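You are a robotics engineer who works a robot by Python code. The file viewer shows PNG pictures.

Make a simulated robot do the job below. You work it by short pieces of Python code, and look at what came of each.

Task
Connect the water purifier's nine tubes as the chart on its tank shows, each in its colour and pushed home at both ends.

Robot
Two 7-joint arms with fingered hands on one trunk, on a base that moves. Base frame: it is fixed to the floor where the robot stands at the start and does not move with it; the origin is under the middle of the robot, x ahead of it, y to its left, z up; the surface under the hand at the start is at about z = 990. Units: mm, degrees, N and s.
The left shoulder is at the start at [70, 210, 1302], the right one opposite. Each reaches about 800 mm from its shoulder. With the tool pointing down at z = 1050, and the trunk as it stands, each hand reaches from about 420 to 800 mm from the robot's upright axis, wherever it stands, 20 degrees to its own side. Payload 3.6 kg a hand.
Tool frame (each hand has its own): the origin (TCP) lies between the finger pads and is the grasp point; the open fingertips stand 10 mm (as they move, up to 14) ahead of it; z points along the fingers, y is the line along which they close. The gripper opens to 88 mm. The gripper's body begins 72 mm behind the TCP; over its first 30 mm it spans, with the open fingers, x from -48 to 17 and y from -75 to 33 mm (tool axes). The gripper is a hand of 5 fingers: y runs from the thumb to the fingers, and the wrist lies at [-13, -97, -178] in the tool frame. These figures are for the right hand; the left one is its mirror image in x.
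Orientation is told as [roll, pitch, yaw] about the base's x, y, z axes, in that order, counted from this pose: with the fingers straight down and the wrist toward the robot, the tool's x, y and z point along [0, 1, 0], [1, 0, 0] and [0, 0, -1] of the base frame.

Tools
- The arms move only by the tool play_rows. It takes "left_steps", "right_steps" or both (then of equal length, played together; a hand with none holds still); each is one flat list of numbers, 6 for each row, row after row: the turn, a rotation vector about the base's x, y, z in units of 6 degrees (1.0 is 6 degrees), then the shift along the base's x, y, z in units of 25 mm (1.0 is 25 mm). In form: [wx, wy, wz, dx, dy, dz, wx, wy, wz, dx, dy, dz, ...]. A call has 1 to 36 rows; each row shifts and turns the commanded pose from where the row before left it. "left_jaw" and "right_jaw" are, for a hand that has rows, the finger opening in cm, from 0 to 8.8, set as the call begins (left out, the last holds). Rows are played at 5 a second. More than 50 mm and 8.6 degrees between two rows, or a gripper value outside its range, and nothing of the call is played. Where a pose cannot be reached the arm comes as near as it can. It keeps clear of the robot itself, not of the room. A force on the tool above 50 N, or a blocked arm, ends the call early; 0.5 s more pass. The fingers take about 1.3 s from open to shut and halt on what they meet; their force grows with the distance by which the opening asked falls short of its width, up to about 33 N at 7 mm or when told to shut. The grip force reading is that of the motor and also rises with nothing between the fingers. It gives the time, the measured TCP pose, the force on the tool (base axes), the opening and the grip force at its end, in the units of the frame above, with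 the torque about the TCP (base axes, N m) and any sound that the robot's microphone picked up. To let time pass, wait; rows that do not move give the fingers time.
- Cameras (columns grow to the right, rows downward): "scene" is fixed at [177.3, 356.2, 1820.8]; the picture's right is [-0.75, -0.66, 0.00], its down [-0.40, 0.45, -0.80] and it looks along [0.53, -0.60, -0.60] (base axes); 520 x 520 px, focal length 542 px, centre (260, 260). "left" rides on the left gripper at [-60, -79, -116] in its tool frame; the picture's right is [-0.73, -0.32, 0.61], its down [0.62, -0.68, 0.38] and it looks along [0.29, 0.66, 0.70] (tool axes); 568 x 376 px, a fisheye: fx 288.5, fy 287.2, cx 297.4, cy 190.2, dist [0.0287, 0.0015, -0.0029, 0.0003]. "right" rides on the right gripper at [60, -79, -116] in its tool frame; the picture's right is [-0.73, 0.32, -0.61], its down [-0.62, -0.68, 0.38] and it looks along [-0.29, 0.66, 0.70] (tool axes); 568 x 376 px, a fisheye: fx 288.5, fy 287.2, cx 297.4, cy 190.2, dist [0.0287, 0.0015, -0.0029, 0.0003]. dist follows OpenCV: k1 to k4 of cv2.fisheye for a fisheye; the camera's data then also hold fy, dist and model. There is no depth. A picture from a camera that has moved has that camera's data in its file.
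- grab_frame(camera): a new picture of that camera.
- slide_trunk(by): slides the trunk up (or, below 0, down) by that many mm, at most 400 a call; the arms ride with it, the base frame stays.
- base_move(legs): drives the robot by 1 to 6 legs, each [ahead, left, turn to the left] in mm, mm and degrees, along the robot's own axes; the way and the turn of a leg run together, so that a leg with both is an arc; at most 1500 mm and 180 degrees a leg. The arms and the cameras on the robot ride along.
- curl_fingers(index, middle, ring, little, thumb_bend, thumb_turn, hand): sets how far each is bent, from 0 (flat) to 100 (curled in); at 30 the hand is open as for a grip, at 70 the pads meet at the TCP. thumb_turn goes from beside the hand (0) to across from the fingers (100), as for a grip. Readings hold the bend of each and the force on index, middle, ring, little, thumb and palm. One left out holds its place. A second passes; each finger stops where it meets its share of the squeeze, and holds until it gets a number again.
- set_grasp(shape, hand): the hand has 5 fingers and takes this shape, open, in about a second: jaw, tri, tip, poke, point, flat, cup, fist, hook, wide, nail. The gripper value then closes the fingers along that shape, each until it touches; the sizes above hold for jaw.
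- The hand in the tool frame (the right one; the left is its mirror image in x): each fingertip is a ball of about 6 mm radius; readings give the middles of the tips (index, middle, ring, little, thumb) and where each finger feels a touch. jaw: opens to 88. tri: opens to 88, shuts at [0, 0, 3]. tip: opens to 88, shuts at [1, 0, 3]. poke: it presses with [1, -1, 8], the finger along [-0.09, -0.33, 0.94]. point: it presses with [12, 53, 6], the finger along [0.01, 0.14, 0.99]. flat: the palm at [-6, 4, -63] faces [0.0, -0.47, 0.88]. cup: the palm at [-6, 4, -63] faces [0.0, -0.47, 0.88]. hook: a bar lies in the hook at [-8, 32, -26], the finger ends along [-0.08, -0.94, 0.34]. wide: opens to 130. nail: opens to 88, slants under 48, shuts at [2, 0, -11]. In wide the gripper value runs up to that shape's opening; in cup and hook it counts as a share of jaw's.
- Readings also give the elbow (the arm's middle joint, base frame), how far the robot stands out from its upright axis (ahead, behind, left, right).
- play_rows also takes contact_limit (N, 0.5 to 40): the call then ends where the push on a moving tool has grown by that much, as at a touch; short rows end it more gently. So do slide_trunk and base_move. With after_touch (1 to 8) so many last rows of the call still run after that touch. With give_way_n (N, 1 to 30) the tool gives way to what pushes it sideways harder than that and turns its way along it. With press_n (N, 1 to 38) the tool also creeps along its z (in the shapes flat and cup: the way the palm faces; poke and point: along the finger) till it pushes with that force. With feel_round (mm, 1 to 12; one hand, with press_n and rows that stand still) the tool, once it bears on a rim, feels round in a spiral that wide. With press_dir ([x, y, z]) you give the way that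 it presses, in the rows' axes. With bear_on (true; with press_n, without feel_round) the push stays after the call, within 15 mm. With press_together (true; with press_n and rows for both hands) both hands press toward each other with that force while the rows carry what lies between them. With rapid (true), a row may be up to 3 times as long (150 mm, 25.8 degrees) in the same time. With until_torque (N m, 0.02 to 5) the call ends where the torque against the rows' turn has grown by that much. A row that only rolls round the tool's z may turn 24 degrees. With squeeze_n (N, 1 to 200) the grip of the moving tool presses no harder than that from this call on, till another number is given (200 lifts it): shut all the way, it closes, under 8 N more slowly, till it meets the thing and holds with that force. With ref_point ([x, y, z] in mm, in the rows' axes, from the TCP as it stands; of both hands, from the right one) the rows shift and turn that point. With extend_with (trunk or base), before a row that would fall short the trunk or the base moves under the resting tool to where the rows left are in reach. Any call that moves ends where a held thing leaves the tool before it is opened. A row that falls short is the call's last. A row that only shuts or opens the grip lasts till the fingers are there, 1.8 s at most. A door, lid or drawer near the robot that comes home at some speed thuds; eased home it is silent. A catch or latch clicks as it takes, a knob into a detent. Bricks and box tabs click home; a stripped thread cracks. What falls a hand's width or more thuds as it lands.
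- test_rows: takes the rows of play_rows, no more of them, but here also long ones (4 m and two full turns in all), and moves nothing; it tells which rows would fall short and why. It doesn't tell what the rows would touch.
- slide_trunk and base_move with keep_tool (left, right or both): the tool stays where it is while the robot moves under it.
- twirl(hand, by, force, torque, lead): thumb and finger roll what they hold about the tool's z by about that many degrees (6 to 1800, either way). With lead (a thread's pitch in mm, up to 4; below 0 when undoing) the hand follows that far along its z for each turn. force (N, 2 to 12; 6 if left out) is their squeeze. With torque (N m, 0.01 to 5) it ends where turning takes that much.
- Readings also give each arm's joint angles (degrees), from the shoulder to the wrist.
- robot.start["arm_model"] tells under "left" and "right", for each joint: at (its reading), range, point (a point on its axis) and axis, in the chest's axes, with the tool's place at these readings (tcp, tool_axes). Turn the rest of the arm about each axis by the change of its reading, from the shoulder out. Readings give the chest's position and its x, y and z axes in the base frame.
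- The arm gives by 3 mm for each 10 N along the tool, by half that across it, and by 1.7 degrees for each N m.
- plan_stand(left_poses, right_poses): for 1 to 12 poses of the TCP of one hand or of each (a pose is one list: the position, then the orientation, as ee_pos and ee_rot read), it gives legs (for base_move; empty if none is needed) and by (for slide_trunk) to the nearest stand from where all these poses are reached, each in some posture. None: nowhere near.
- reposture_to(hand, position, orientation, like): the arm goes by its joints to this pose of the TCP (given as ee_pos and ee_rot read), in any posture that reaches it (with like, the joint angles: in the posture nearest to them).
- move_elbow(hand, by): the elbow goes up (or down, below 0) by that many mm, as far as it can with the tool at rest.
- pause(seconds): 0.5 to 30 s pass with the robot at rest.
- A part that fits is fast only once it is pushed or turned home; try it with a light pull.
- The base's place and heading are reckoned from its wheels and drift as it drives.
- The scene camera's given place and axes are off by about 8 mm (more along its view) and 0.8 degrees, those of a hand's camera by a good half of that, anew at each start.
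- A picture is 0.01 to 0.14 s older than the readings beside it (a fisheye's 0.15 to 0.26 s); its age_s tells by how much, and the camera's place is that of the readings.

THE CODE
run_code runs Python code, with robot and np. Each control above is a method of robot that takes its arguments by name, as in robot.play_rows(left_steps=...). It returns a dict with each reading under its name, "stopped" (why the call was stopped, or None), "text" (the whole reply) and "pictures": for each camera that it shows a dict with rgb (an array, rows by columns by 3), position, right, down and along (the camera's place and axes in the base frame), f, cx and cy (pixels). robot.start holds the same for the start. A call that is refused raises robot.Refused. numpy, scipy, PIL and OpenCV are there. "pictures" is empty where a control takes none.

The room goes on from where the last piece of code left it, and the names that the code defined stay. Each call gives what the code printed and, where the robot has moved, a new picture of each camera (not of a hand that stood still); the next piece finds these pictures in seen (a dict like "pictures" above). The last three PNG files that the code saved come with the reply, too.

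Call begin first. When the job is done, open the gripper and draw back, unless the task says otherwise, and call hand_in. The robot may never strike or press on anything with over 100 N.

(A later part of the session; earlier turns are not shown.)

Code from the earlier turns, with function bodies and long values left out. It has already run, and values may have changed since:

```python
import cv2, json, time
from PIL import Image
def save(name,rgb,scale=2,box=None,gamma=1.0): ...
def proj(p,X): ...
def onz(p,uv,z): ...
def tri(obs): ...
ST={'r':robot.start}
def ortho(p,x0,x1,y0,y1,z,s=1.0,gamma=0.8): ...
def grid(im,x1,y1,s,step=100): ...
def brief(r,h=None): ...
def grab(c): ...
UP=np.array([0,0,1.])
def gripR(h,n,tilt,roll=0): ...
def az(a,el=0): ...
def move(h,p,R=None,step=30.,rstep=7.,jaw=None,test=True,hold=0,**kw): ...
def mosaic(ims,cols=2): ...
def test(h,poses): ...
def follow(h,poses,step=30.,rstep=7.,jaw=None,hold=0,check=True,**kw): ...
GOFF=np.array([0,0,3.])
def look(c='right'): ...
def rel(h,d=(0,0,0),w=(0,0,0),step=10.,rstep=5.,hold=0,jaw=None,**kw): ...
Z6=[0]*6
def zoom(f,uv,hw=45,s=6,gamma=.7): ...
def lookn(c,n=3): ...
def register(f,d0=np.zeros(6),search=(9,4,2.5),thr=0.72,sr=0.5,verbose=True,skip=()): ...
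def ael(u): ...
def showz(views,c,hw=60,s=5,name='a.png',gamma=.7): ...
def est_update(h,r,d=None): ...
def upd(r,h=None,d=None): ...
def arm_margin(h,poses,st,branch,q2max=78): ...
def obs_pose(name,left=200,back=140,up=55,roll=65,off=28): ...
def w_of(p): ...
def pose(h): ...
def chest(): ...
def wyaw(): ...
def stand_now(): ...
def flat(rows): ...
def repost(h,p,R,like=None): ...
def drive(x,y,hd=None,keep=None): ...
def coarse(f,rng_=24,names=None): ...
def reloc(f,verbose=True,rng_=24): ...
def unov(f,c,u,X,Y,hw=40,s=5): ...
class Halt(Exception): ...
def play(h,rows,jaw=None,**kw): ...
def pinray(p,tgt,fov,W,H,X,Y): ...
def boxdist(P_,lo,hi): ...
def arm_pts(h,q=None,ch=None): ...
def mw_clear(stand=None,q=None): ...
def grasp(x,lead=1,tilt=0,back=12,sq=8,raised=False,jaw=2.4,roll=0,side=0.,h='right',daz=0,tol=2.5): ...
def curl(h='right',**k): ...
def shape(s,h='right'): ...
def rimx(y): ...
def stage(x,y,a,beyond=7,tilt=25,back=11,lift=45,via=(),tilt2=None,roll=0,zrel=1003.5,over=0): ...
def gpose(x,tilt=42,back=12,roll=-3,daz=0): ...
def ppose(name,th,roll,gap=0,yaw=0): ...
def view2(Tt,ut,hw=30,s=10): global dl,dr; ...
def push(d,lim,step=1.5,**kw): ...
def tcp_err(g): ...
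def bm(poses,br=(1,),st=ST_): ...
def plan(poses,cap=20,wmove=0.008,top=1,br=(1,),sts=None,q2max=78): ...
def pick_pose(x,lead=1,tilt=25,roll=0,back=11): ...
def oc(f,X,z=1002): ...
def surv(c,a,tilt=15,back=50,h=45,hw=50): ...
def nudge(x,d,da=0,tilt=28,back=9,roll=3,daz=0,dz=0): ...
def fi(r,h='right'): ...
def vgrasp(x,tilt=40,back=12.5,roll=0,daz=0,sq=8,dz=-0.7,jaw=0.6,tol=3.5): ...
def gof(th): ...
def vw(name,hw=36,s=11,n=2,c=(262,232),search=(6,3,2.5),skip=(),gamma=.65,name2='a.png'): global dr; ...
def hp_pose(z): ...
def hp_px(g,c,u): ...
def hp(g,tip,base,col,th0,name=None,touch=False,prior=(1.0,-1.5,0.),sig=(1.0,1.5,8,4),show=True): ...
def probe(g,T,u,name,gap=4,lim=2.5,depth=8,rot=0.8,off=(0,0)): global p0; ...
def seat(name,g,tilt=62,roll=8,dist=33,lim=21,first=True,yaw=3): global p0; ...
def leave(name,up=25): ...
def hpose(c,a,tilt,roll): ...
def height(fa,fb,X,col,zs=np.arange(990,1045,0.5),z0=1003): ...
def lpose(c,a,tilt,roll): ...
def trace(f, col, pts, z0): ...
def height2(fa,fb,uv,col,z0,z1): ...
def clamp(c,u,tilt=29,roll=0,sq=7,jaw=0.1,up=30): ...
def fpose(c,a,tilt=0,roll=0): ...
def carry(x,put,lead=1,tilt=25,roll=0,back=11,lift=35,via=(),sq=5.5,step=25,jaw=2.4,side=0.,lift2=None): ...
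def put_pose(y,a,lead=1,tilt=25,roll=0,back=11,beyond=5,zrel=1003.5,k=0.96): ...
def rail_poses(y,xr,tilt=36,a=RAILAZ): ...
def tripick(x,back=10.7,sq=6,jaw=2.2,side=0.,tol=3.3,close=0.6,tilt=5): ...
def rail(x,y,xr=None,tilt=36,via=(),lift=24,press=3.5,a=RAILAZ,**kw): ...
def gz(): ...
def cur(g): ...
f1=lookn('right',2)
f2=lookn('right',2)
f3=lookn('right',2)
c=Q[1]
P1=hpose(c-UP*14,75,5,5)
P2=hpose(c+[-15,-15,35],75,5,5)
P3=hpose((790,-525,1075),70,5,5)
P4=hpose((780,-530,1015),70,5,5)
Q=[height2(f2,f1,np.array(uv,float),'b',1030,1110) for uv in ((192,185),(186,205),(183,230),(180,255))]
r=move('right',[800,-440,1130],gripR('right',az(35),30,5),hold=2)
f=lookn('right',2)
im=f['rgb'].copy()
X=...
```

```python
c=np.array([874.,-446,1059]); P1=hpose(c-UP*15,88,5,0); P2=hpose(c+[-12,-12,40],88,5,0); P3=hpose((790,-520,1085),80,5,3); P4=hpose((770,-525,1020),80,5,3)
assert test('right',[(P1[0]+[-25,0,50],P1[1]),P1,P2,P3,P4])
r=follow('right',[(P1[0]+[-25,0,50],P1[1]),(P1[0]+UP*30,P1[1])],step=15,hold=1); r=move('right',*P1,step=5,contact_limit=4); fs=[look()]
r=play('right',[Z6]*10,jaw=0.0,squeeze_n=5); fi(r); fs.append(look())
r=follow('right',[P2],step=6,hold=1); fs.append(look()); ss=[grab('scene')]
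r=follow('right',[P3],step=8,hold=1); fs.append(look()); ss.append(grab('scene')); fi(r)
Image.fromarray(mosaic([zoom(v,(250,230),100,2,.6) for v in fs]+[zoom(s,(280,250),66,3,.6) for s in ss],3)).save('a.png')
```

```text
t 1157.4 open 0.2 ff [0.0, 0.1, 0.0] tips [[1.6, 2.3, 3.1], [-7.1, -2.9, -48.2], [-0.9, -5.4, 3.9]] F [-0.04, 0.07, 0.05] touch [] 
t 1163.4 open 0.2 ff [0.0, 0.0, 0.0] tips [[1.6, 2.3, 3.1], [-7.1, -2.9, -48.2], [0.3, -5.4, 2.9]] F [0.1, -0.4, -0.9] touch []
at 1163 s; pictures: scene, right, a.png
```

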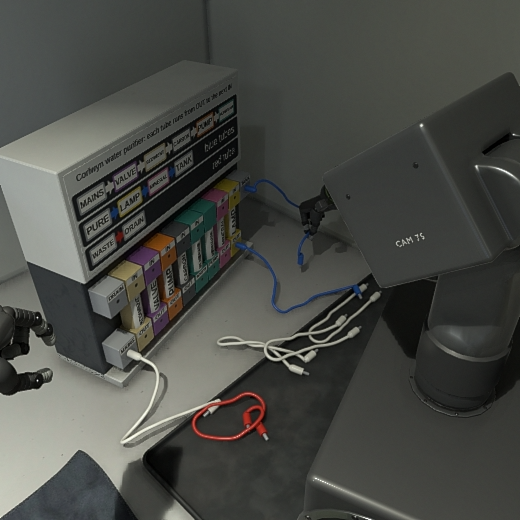

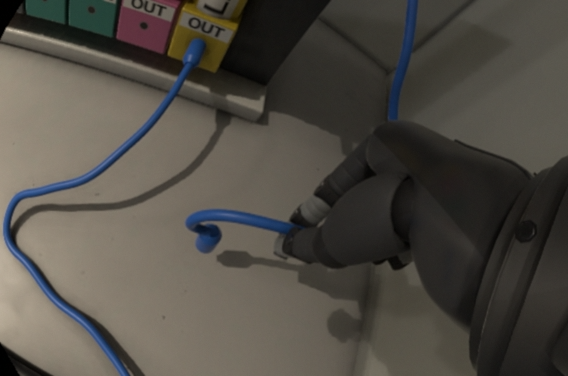

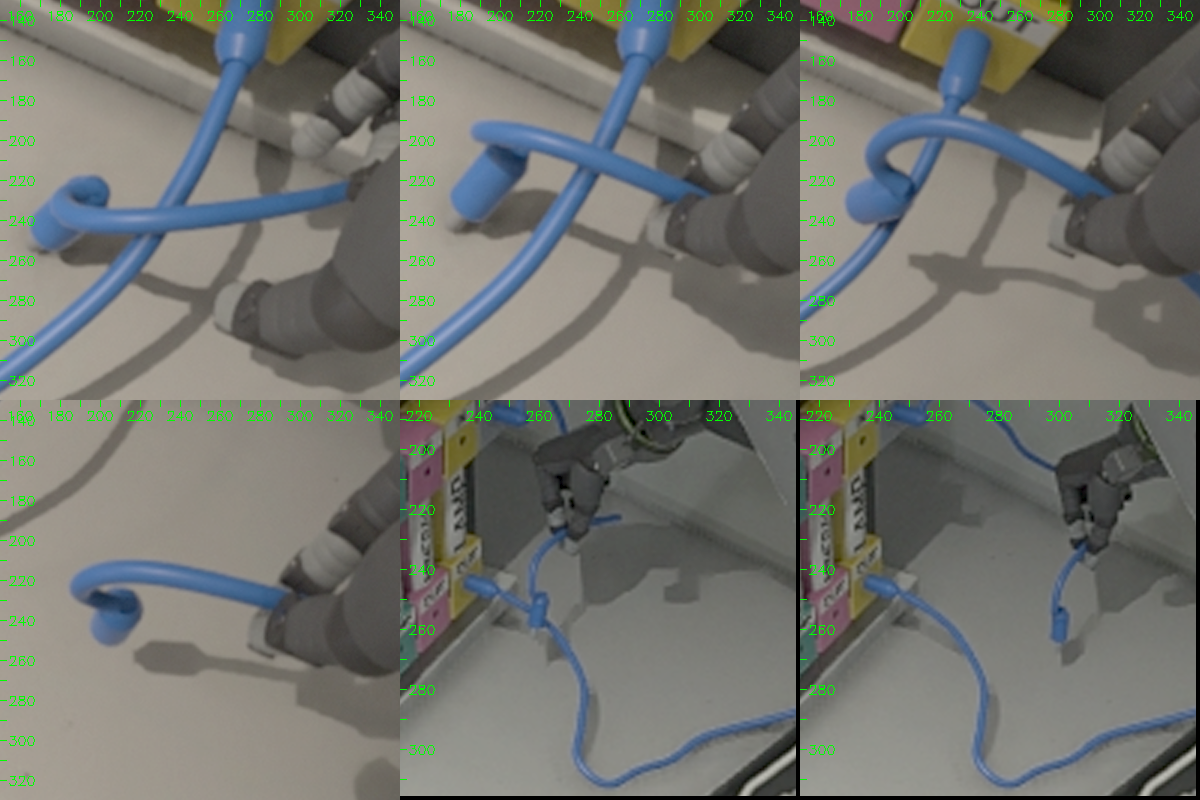

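```python
r=follow('right',[hpose((790,-515,1060),80,5,3),hpose((780,-545,1022),80,3,3)],step=6,hold=1); fi(r); f0=look()
r=play('right',[Z6]*6,jaw=4.0,squeeze_n=20); r=rel('right',(-5,0,55),step=10)
r=move('right',[735,-520,1085],gripR('right',az(55),8,10),hold=2); f=lookn('right',2); brief(r,'right')
Image.fromarray(grid(ortho(f,680,880,-600,-400,997,4.5,0.6),880,-400,4.5,20)).save('a.png')
```

```text
t 1168.6 open 0.2 ff [0.1, 0.0, 0.0] tips [[1.6, 2.3, 3.1], [-7.1, -2.9, -48.2], [0.3, -5.4, 2.9]] F [0.6, 0.1, 0.5] touch [] 
right pos [707.7, -541.1, 1084.5] rot [7.9, 10.0, -36.7] F [0.1, 0.0, -0.3] open 40.9 grip 0.1 q [-23.4, 114.2, -34.7, 83.1, 124.6, -13.5, 32.1] elbow [438.8, -448.9, 1478.5]
stopped None base [189.9, 8.1, 13.4] out [458.0, 267.0, 560.0, 712.0] chest [195.9, 3.8, 1387.8]
at 1175 s; pictures: scene, right, a.png
```

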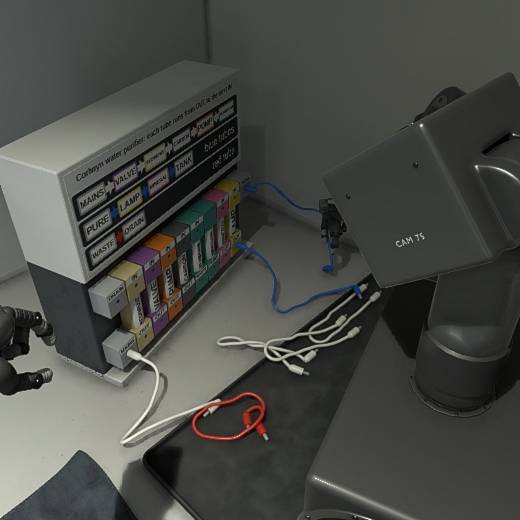

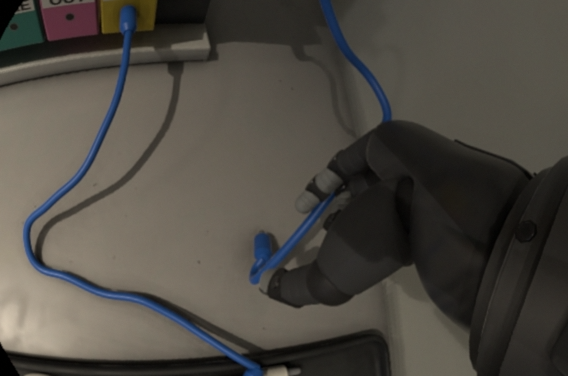

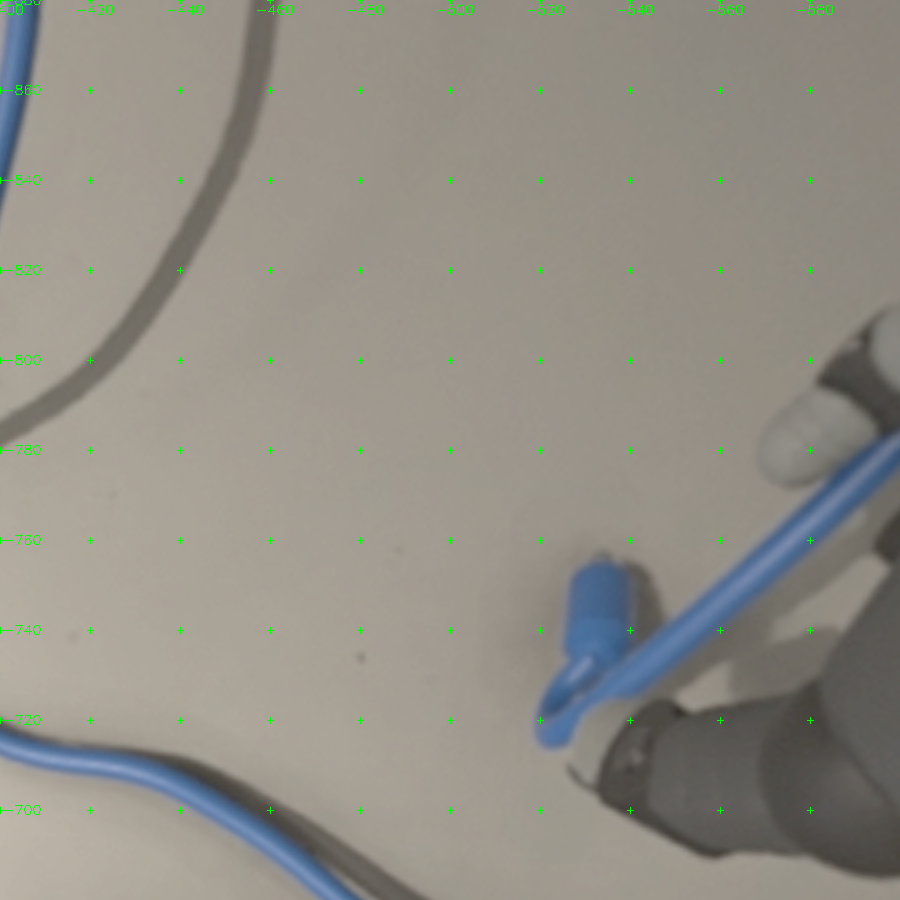

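```python
r=rel('right',(-25,0,75),step=10); fi(r)
r=move('right',[690,-470,1160],gripR('right',az(15),25,5),hold=2); f=lookn('right',2); s=grab('scene')
Image.fromarray(mosaic([zoom(f,proj(f,[790,-520,1050])[0],110,3,.6),zoom(s,(300,240),82,4,.6)],2)).save('a.png')
```

```text
t 1177.4 open 40.7 ff [0.0, 0.1, 0.1] tips [[0.3, 25.9, 3.3], [-7.2, -2.8, -40.3], [0.3, -26.6, 1.6]] F [0.2, -0.5, 0.0] touch []
at 1181 s; pictures: scene, right, a.png
```

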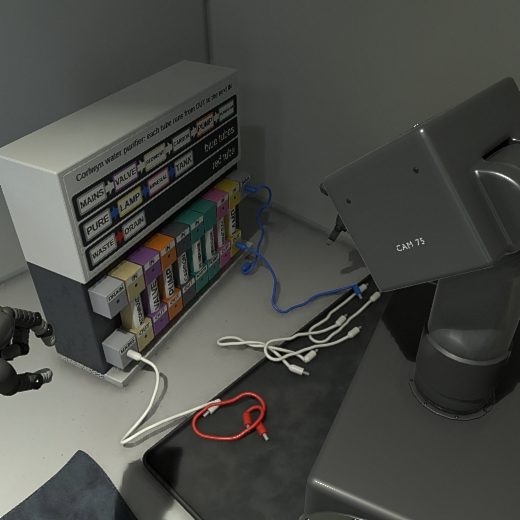

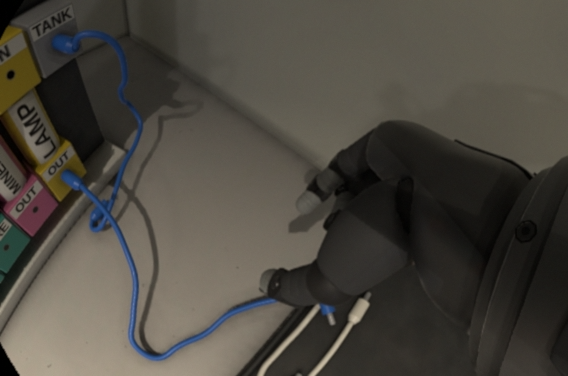

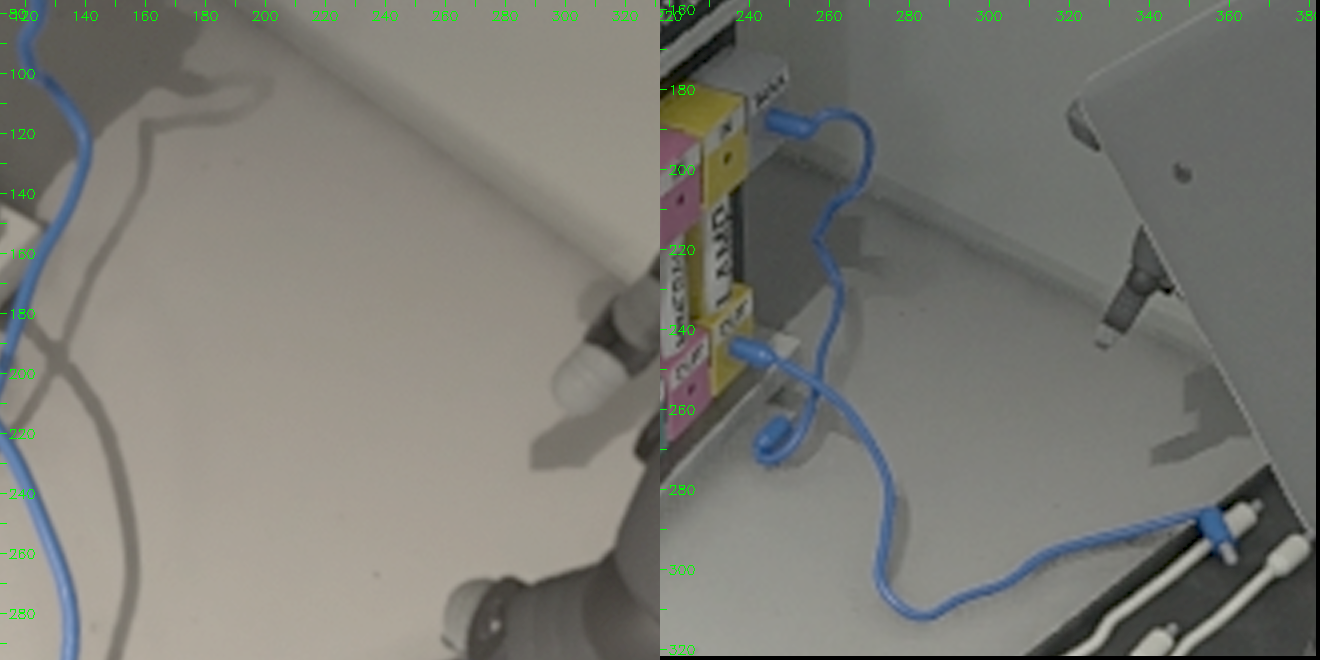

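```python
r=play('right',[Z6],squeeze_n=200); shape('tri'); r=play('right',[Z6]*3,jaw=2.4)
r=move('right',[790,-350,1100],gripR('right',az(10),32,0),hold=2); f1=lookn('right',3); brief(r,'right')
r=move('right',[795,-410,1105],gripR('right',az(10),32,22),hold=2); f2=lookn('right',3)
print(f1['position'].round(),f2['position'].round())
c0=np.array([880,-392,1005.]); showz([f1,f2],c0,hw=50,s=6,gamma=.6)
```

```text
right pos [767.3, -374.5, 1102.6] rot [31.8, 0.3, -82.1] F [0.4, 0.7, 0.5] open 22.5 grip 0.0 q [33.2, 81.5, -54.4, 112.4, 26.7, -79.5, 148.7] elbow [432.0, -464.7, 1335.4]
stopped None base [189.9, 8.1, 13.4] out [488.0, 267.0, 561.0, 578.0] chest [194.0, 4.1, 1385.1]
[ 766. -272. 1231.] [ 778. -384. 1255.]
at 1187 s; pictures: scene, right, a.png
```

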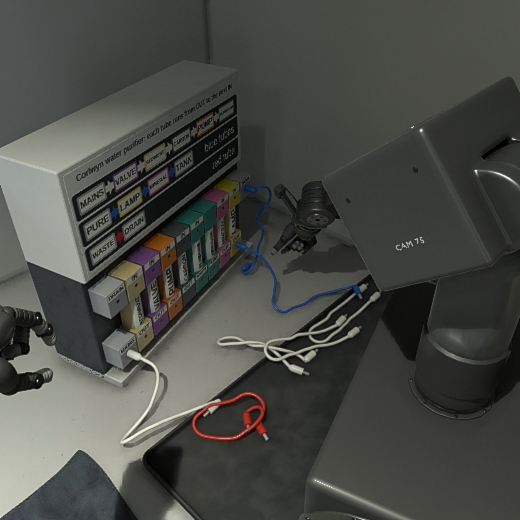

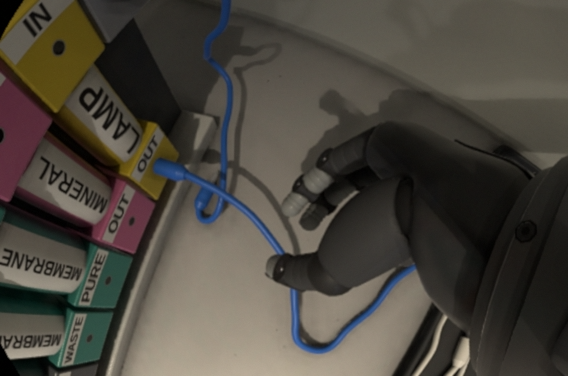

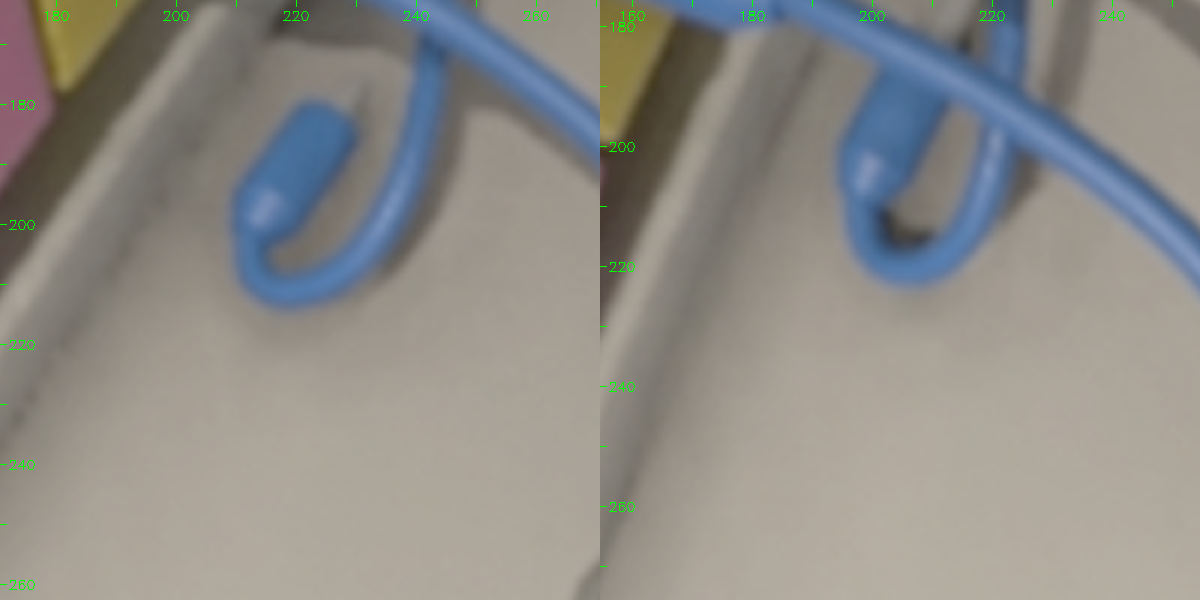

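```python
for z in (993,997): print(onz(f1,(223.5,202),z).round(1),onz(f2,(209,211),z).round(1))
print('bend',tri([(f1,(217,211.5)),(f2,(205,220.5))]),'tail',tri([(f1,(212.5,201)),(f2,(198,209))]))
Image.fromarray(grid(ortho(f1,840,930,-440,-350,995,7,0.6),930,-350,7,10)).save('a.png')
r=play('right',[Z6],squeeze_n=200); shape('poke'); r=play('right',[Z6]*3)
c=onz(f1,(223.5,202),995); c[2]=998
PP=[fpose(c+[-20,25,45],12,30,0),fpose(c,12,30,0),fpose((830,-425,998),25,25,3),fpose((760,-470,998),40,20,5)]
print(test('right',PP)); plan(PP[1:],q2max=110)
```

```text
[ 893.4 -410.6  993. ] [ 890.9 -406.9  993. ]
[ 891.3 -408.3  997. ] [ 889.1 -406.6  997. ]
bend (array([ 889.75, -396.74,  993.74]), [array([1. , 0.6]), array([-1.1, -0.5])]) tail (array([ 900.21, -402.3 ,  998.  ]), [array([0.5, 0.3]), array([-0.6, -0.2])])
True
stand [200.  20.  15.] margin 32 now -2 [[54, 62, -82, 63, 30, -49, 138], [-15, 85, -22, 81, 49, -26, 98]]
at 1190 s; pictures: scene, right, a.png
```

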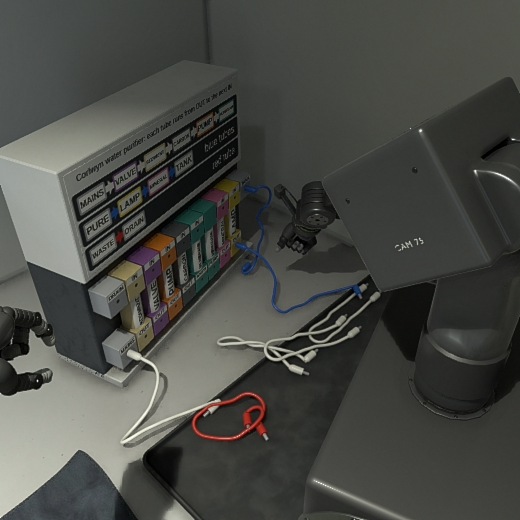

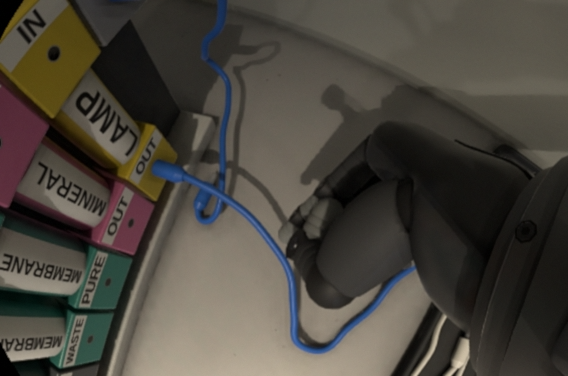

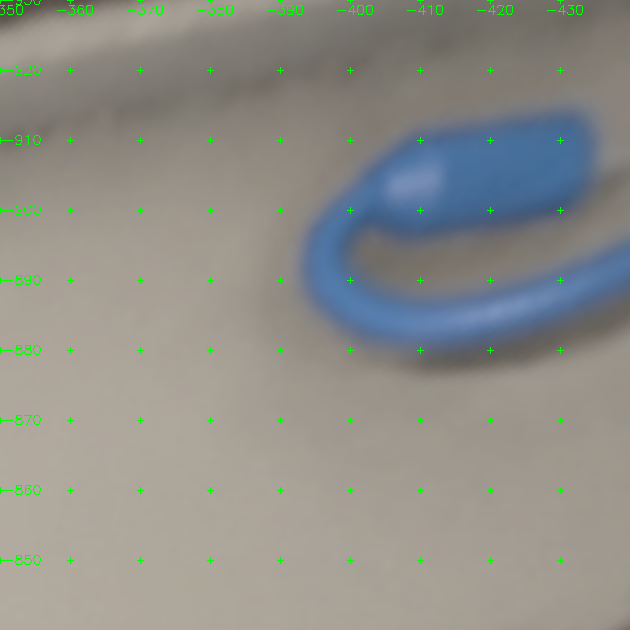

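```python
c=np.array([891.,-406.5,998])
for a,t,ro in ((10,30,-10),(10,30,-18),(10,30,-25),(0,30,-15),(20,30,-25)):
    PP=[fpose(c+[-30,40,35],a,t,ro),fpose(c+[0,0,16],a,t,ro),fpose(c,a,t,ro),fpose((830,-400,998),a,t,ro)]
    print(a,t,ro,test('right',PP),arm_margin('right',PP[2:],np.array([stand_now(),[200,80,15,1388],[200,140,15,1388]]),(1,),110)[0].round())
```

```text
10 30 -10 True [14. 24. 34.]
10 30 -18 True [ 9. 18. 29.]
10 30 -25 True [ 6. 16. 26.]
0 30 -15 True [ 5. 13. 21.]
20 30 -25 True [15. 26. 35.]
at 1190 s; pictures: scene
```

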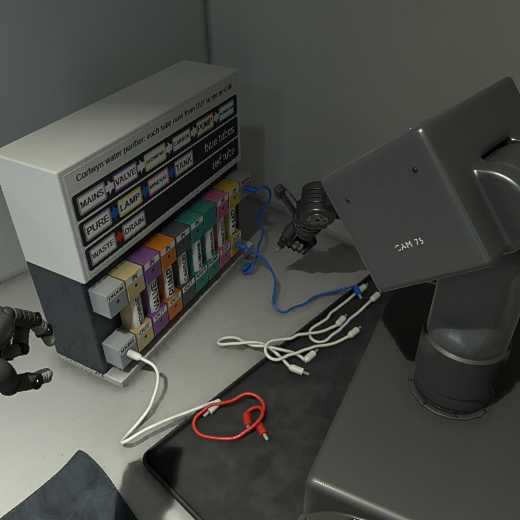

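```python
ori=(14,28,-22)
r=follow('right',[fpose((790,-330,1090),*ori),fpose((845,-325,1022),*ori)],step=15)
r=follow('right',[fpose((885,-398,1018),*ori),fpose(c+[0,0,17],*ori)],step=6,hold=2,contact_limit=5); fi(r); f0=lookn('right',2)
X=pose('right')[0]+pose('right')[1]@np.array(r['right_fingertips'][0]); print(X)
Image.fromarray(grid(ortho(f0,850,930,-450,-360,995,7,0.6),930,-360,7,10)).save('a.png')
```

```text
TEST: right hand would fall short: row 6, 7, 8 (row 6: joint 1, 6, 7 at its end (1 is at the shoulder); short by 11.0 mm and 6.0 degrees; another posture of the arm reaches the last pose; with extend_with the robot looks for a place from which the rows are in reach)
Traceback (most recent call last):
  File "code194", line 2, in <module>
    r=follow('right',[fpose((790,-330,1090),*ori),fpose((845,-325,1022),*ori)],step=15)
  File "code22", line 16, in follow
    if check and not test(h,poses): raise RuntimeError('not reachable')
                                    ^^^^^^^^^^^^^^^^^^^^^^^^^^^^^^^^^^^
RuntimeError: not reachable
at 1190 s; pictures: scene
```

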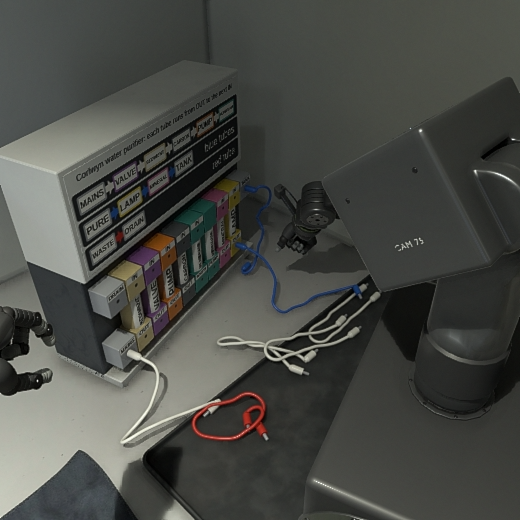

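```python
r=drive(200,130,15,keep='right'); brief(r,'right')
r=move('right',[770,-370,1125],gripR('right',az(18),32,0),hold=2); f=lookn('right',2); g,d,obs=reloc(f)
r=follow('right',[fpose((810,-335,1085),*ori),fpose((850,-330,1022),*ori)],step=15)
r=follow('right',[fpose((885,-398,1018),*ori),fpose(c+[0,0,17],*ori)],step=6,hold=2,contact_limit=5); fi(r); f0=lookn('right',2)
X=pose('right')[0]+pose('right')[1]@np.array(r['right_fingertips'][0]); print(X)
Image.fromarray(grid(ortho(f0,850,930,-450,-360,995,7,0.6),930,-360,7,10)).save('a.png')
```

```text
base [ 199.9  123.6   14.8 1385.2] None
right pos [768.6, -436.8, 1104.1] rot [32.1, 21.8, -82.0] F [0.1, 0.3, 0.7] open 0.0 grip 0.0 q [29.2, 94.4, -55.6, 78.1, 79.7, -37.5, 107.1] elbow [391.2, -364.4, 1391.9]
stopped None base [191.0, 118.3, 13.0] out [458.0, 267.0, 559.0, 725.0] chest [197.3, 118.2, 1385.2]
reg right [1.5  1.74 1.46 0.3  0.26 0.01] {'L4': 0.04, 'L5': 0.02, 'L6': 0.03, 'L7': 0.06, 'U7': 0.06, 'U8': 0.03}
t 1201.1 open 0.0 ff [0.1, 0.0, 0.1] tips [[1.6, -0.8, 2.2], [-7.6, -2.4, -40.2], [4.4, -3.1, -34.1]] F [-1.27, 0.58, -0.15] touch [] 
[ 890.67 -406.15 1014.03]
at 1201 s; pictures: scene, right, left, a.png
```

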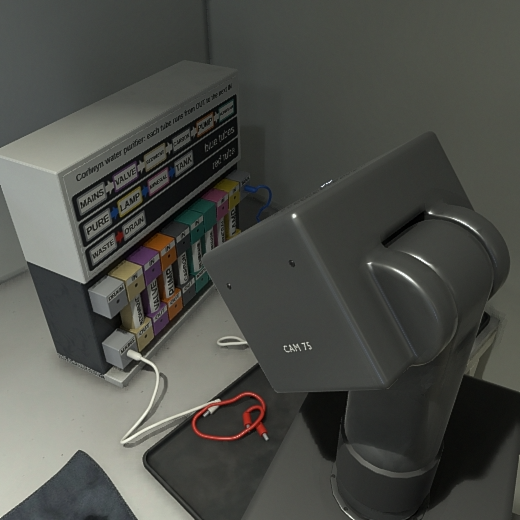

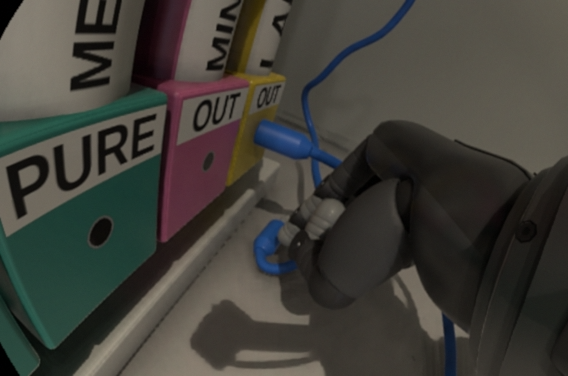

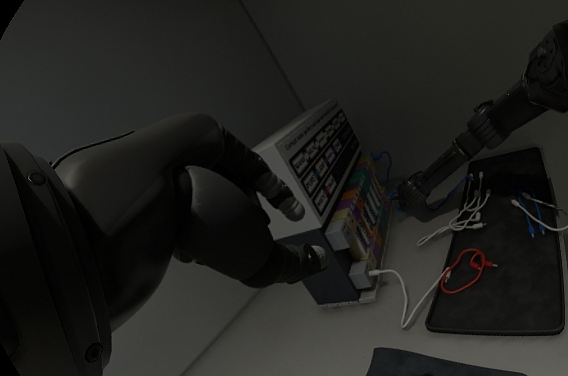

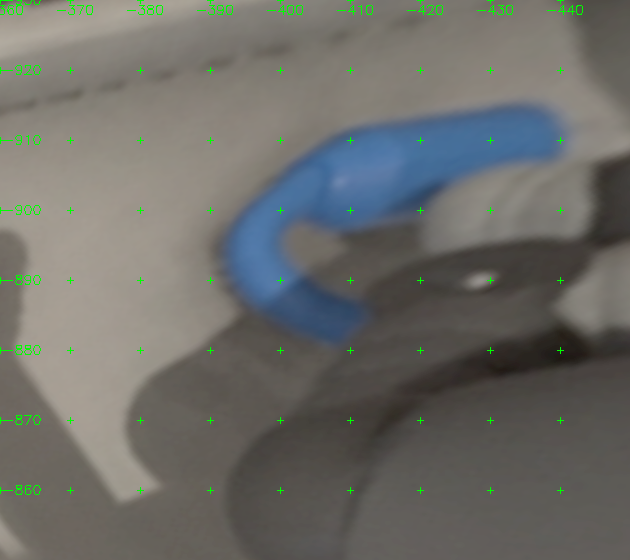

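```python
def tipw(): p,R=pose('right'); return p+R@np.array(ST['r']['right_fingertips'][0])
r=rel('right',(1.3,-1,0)); r=rel('right',(0,0,-19),step=1.5,contact_limit=3); fi(r); print(tipw()); fs=[look()]
z0=tipw()[2]
assert z0<1001.5
r=rel('right',(0,0,0.8))
for d in ((-8,14,0),(-30,35,0),(-40,38,0),(-42,36,0)):
    r=rel('right',d,step=5,contact_limit=8); fs.append(look())
fi(r); print(tipw())
Image.fromarray(mosaic([zoom(v,(280,235),66,3,.6) for v in fs],3)).save('a.png')
```

```text
t 1204.8 open 0.0 ff [1.4, 0.0, 0.0] tips [[2.3, 0.7, 3.3], [-8.6, -3.4, -39.6], [4.4, -3.1, -34.1]] F [-0.2, 1.0, 3.2] touch [[-3.4, 2.1, 8.0]] 
[ 892.93 -408.32  995.56]
t 1215.1 open 0.0 ff [0.0, 0.0, 0.1] tips [[1.7, -1.1, 2.2], [-8.6, -3.4, -39.6], [5.1, -2.7, -34.2]] F [0.9, 0.2, 0.5] touch [] 
[ 772.24 -283.62  995.68]
at 1215 s; pictures: scene, right, a.png
```

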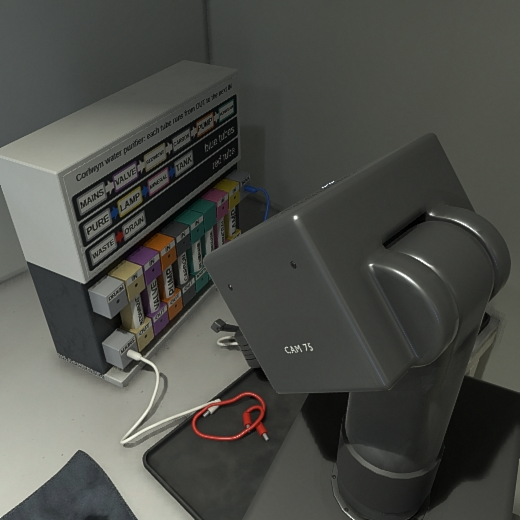

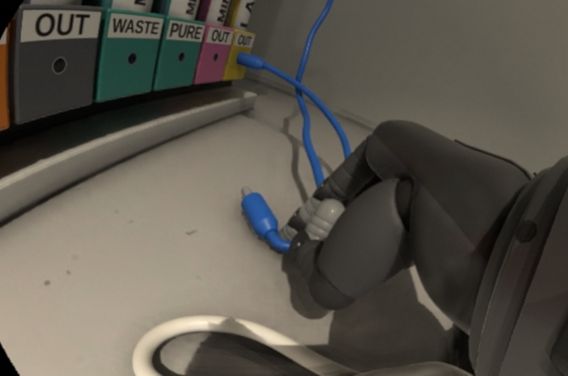

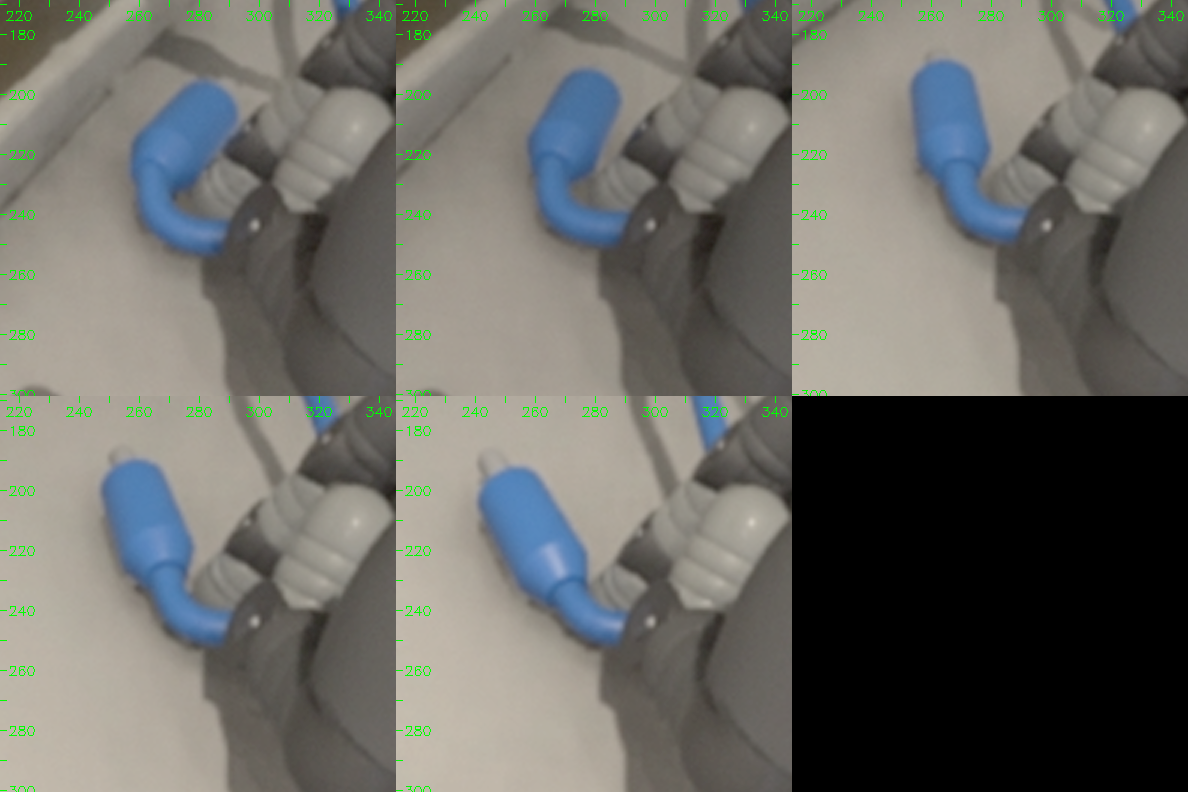

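```python
r=rel('right',(5,-5,1),step=2); r=rel('right',(3,-3,40),step=4,hold=2)
r=play('right',[Z6],squeeze_n=200); shape('tri'); r=play('right',[Z6]*3,jaw=2.4)
r=move('right',[750,-310,1070],gripR('right',az(20),22,8),hold=2); f=lookn('right',2)
Image.fromarray(grid(ortho(f,700,920,-440,-220,996,4,0.6),920,-220,4,20)).save('a.png')
```

```text
at 1225 s; pictures: scene, right, a.png
```

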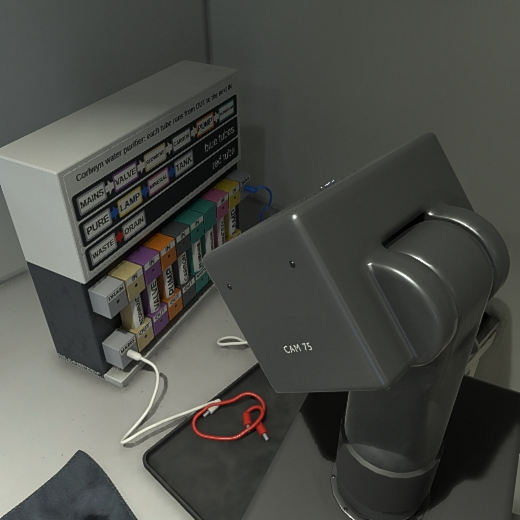

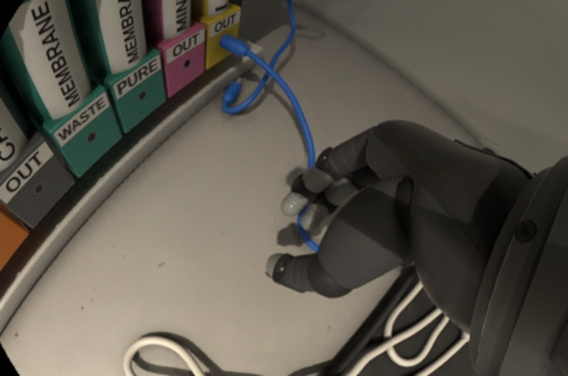

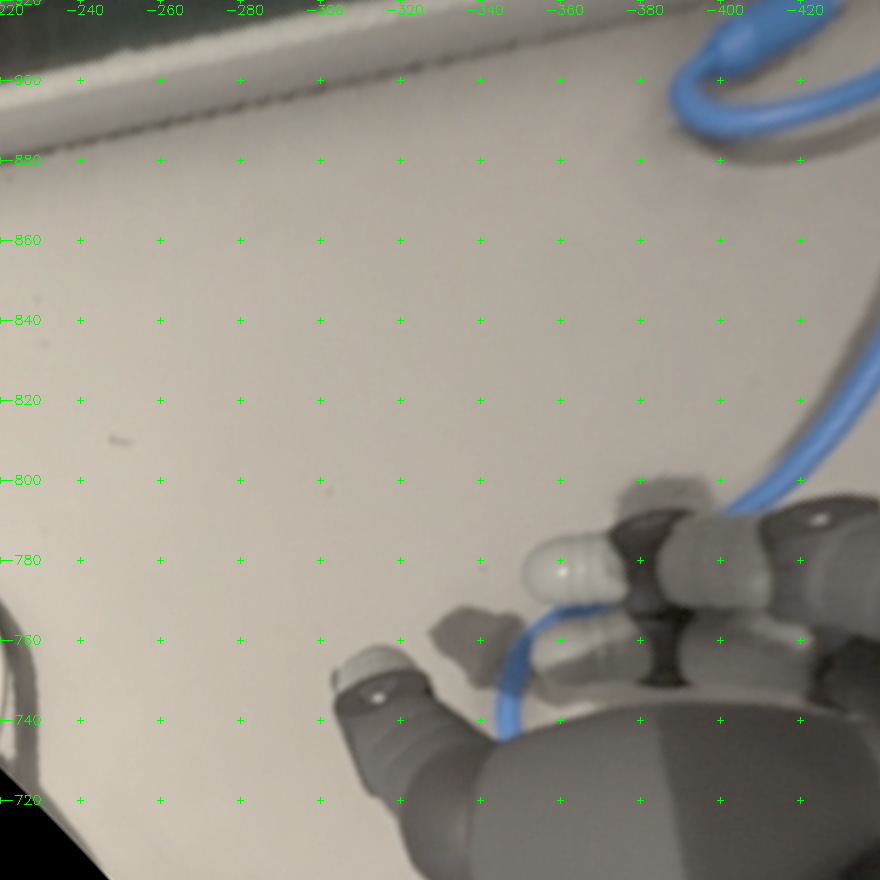

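```python
import inspect, types
names=[n for n,v in globals().items() if isinstance(v,types.FunctionType)]
from PIL import Image
fs=grab('scene')
Image.fromarray(fs['rgb']).resize((1040,1040),Image.LANCZOS).save('scene.png')
f=look()
Image.fromarray(f['rgb']).resize((1136,752),Image.LANCZOS).save('hand.png')
print(GOFF, stand_now(), pose('right'))
```

```text
[0. 0. 3.] [ 201.39  125.22   14.76 1385.  ] (array([ 750.28, -309.5 , 1070.21]), array([[ 0.89,  0.34,  0.31],
       [ 0.27, -0.93,  0.25],
       [ 0.38, -0.14, -0.92]]))
at 1225 s; pictures: scene.png, hand.png
```

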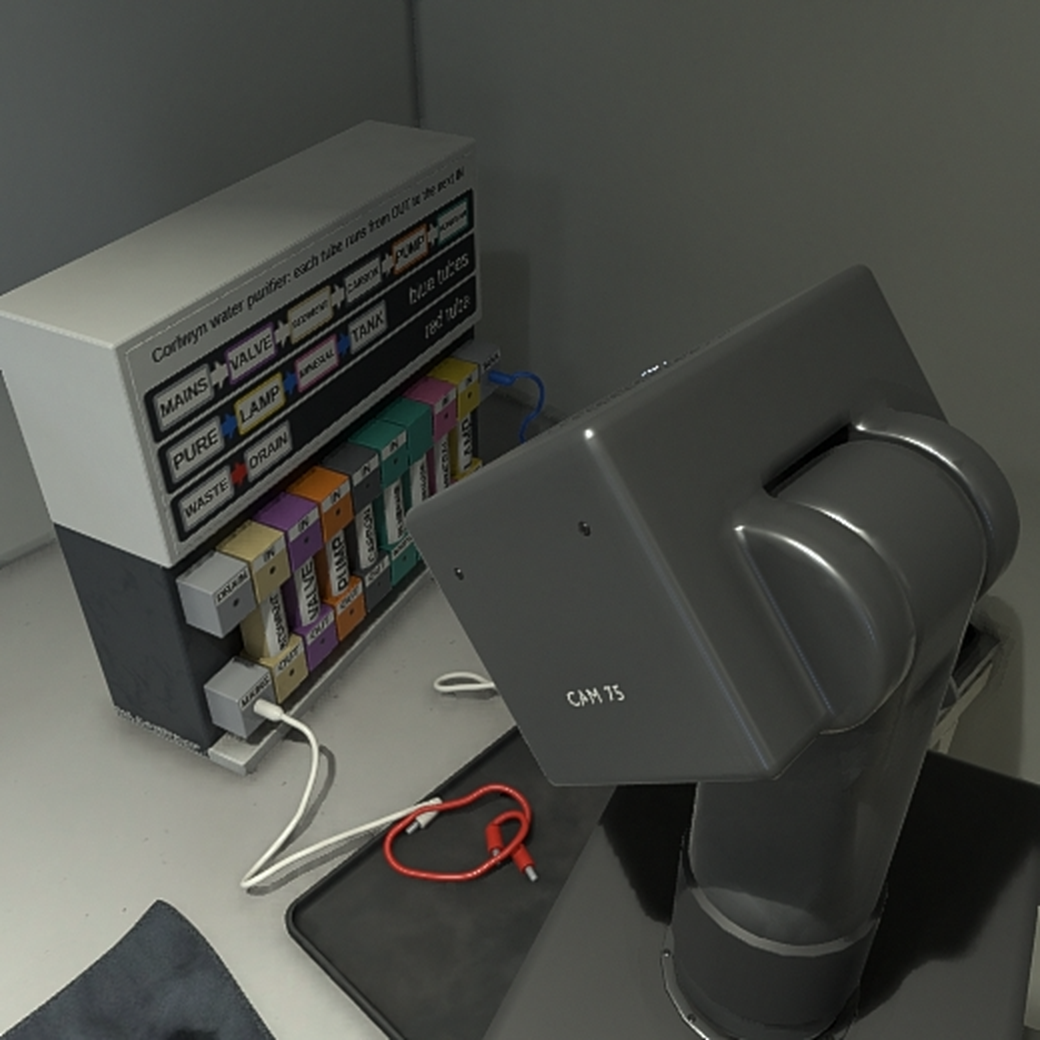

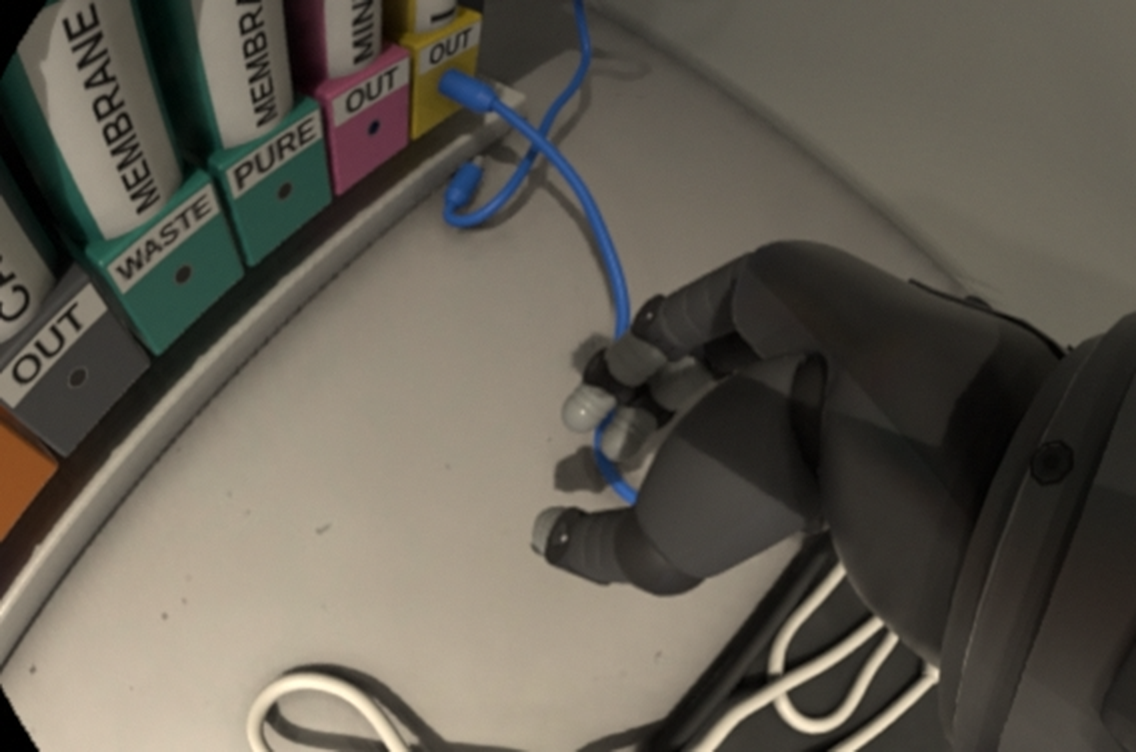

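```python
P1=hpose((760,-330,1120),5,50,-10); P2=hpose((770,-450,1110),12,50,0)
print(test('right',[P1]),test('right',[P1,P2]))
r=follow('right',[P1],hold=2); fa=lookn('right',2); ga,da,oa=register(fa,np.zeros(6),search=(9,4,2.5))
r=follow('right',[P2],hold=2); fb=lookn('right',2); gb,db,ob=register(fb,np.zeros(6),search=(9,4,2.5))
brief(r,'right')
def big(f,s=2,gamma=.75,step=50):
    im=cv2.resize(f['rgb'],None,fx=s,fy=s,interpolation=cv2.INTER_CUBIC); im=(255*(im/255.)**gamma).astype(np.uint8)
    H,W=f['rgb'].shape[:2]
    for x in range(step,W,step):
        cv2.putText(im,str(x),(int(x*s)-12,12),0,0.4,(0,255,0),1)
        for y in range(step,H,step): cv2.drawMarker(im,(int((x+.5)*s-.5),int((y+.5)*s-.5)),(0,255,0),cv2.MARKER_CROSS,5,1)
    for y in range(step,H,step): cv2.putText(im,str(y),(2,int(y*s)+4),0,0.4,(0,255,0),1)
    return im
Image.fromarray(big(ga)).save('a.png'); Image.fromarray(big(gb)).save('b.png')
```

```text
True True
reg right [-0.37  0.35  0.26  0.29  1.06  0.36] {'L4': 0.13, 'L5': 0.01, 'L6': 0.07, 'L7': 0.11, 'U5': 0.05, 'U7': 0.03, 'U8': 0.05}
reg right [-1.62  1.11 -0.69 -0.07  0.02  0.06] {'L6': 0.04, 'L7': 0.05, 'U8': 0.01}
right pos [739.0, -475.5, 1109.8] rot [49.8, -0.2, -80.0] F [0.2, 1.2, 0.3] open 24.7 grip 0.1 q [-49.6, 63.5, 38.6, 91.0, 18.7, -34.4, 129.0] elbow [298.0, -362.6, 1291.3]
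stopped None base [191.0, 118.2, 13.0] out [458.0, 267.0, 560.0, 750.0] chest [195.8, 118.4, 1386.5]
at 1229 s; pictures: scene, right, a.png, b.png
```

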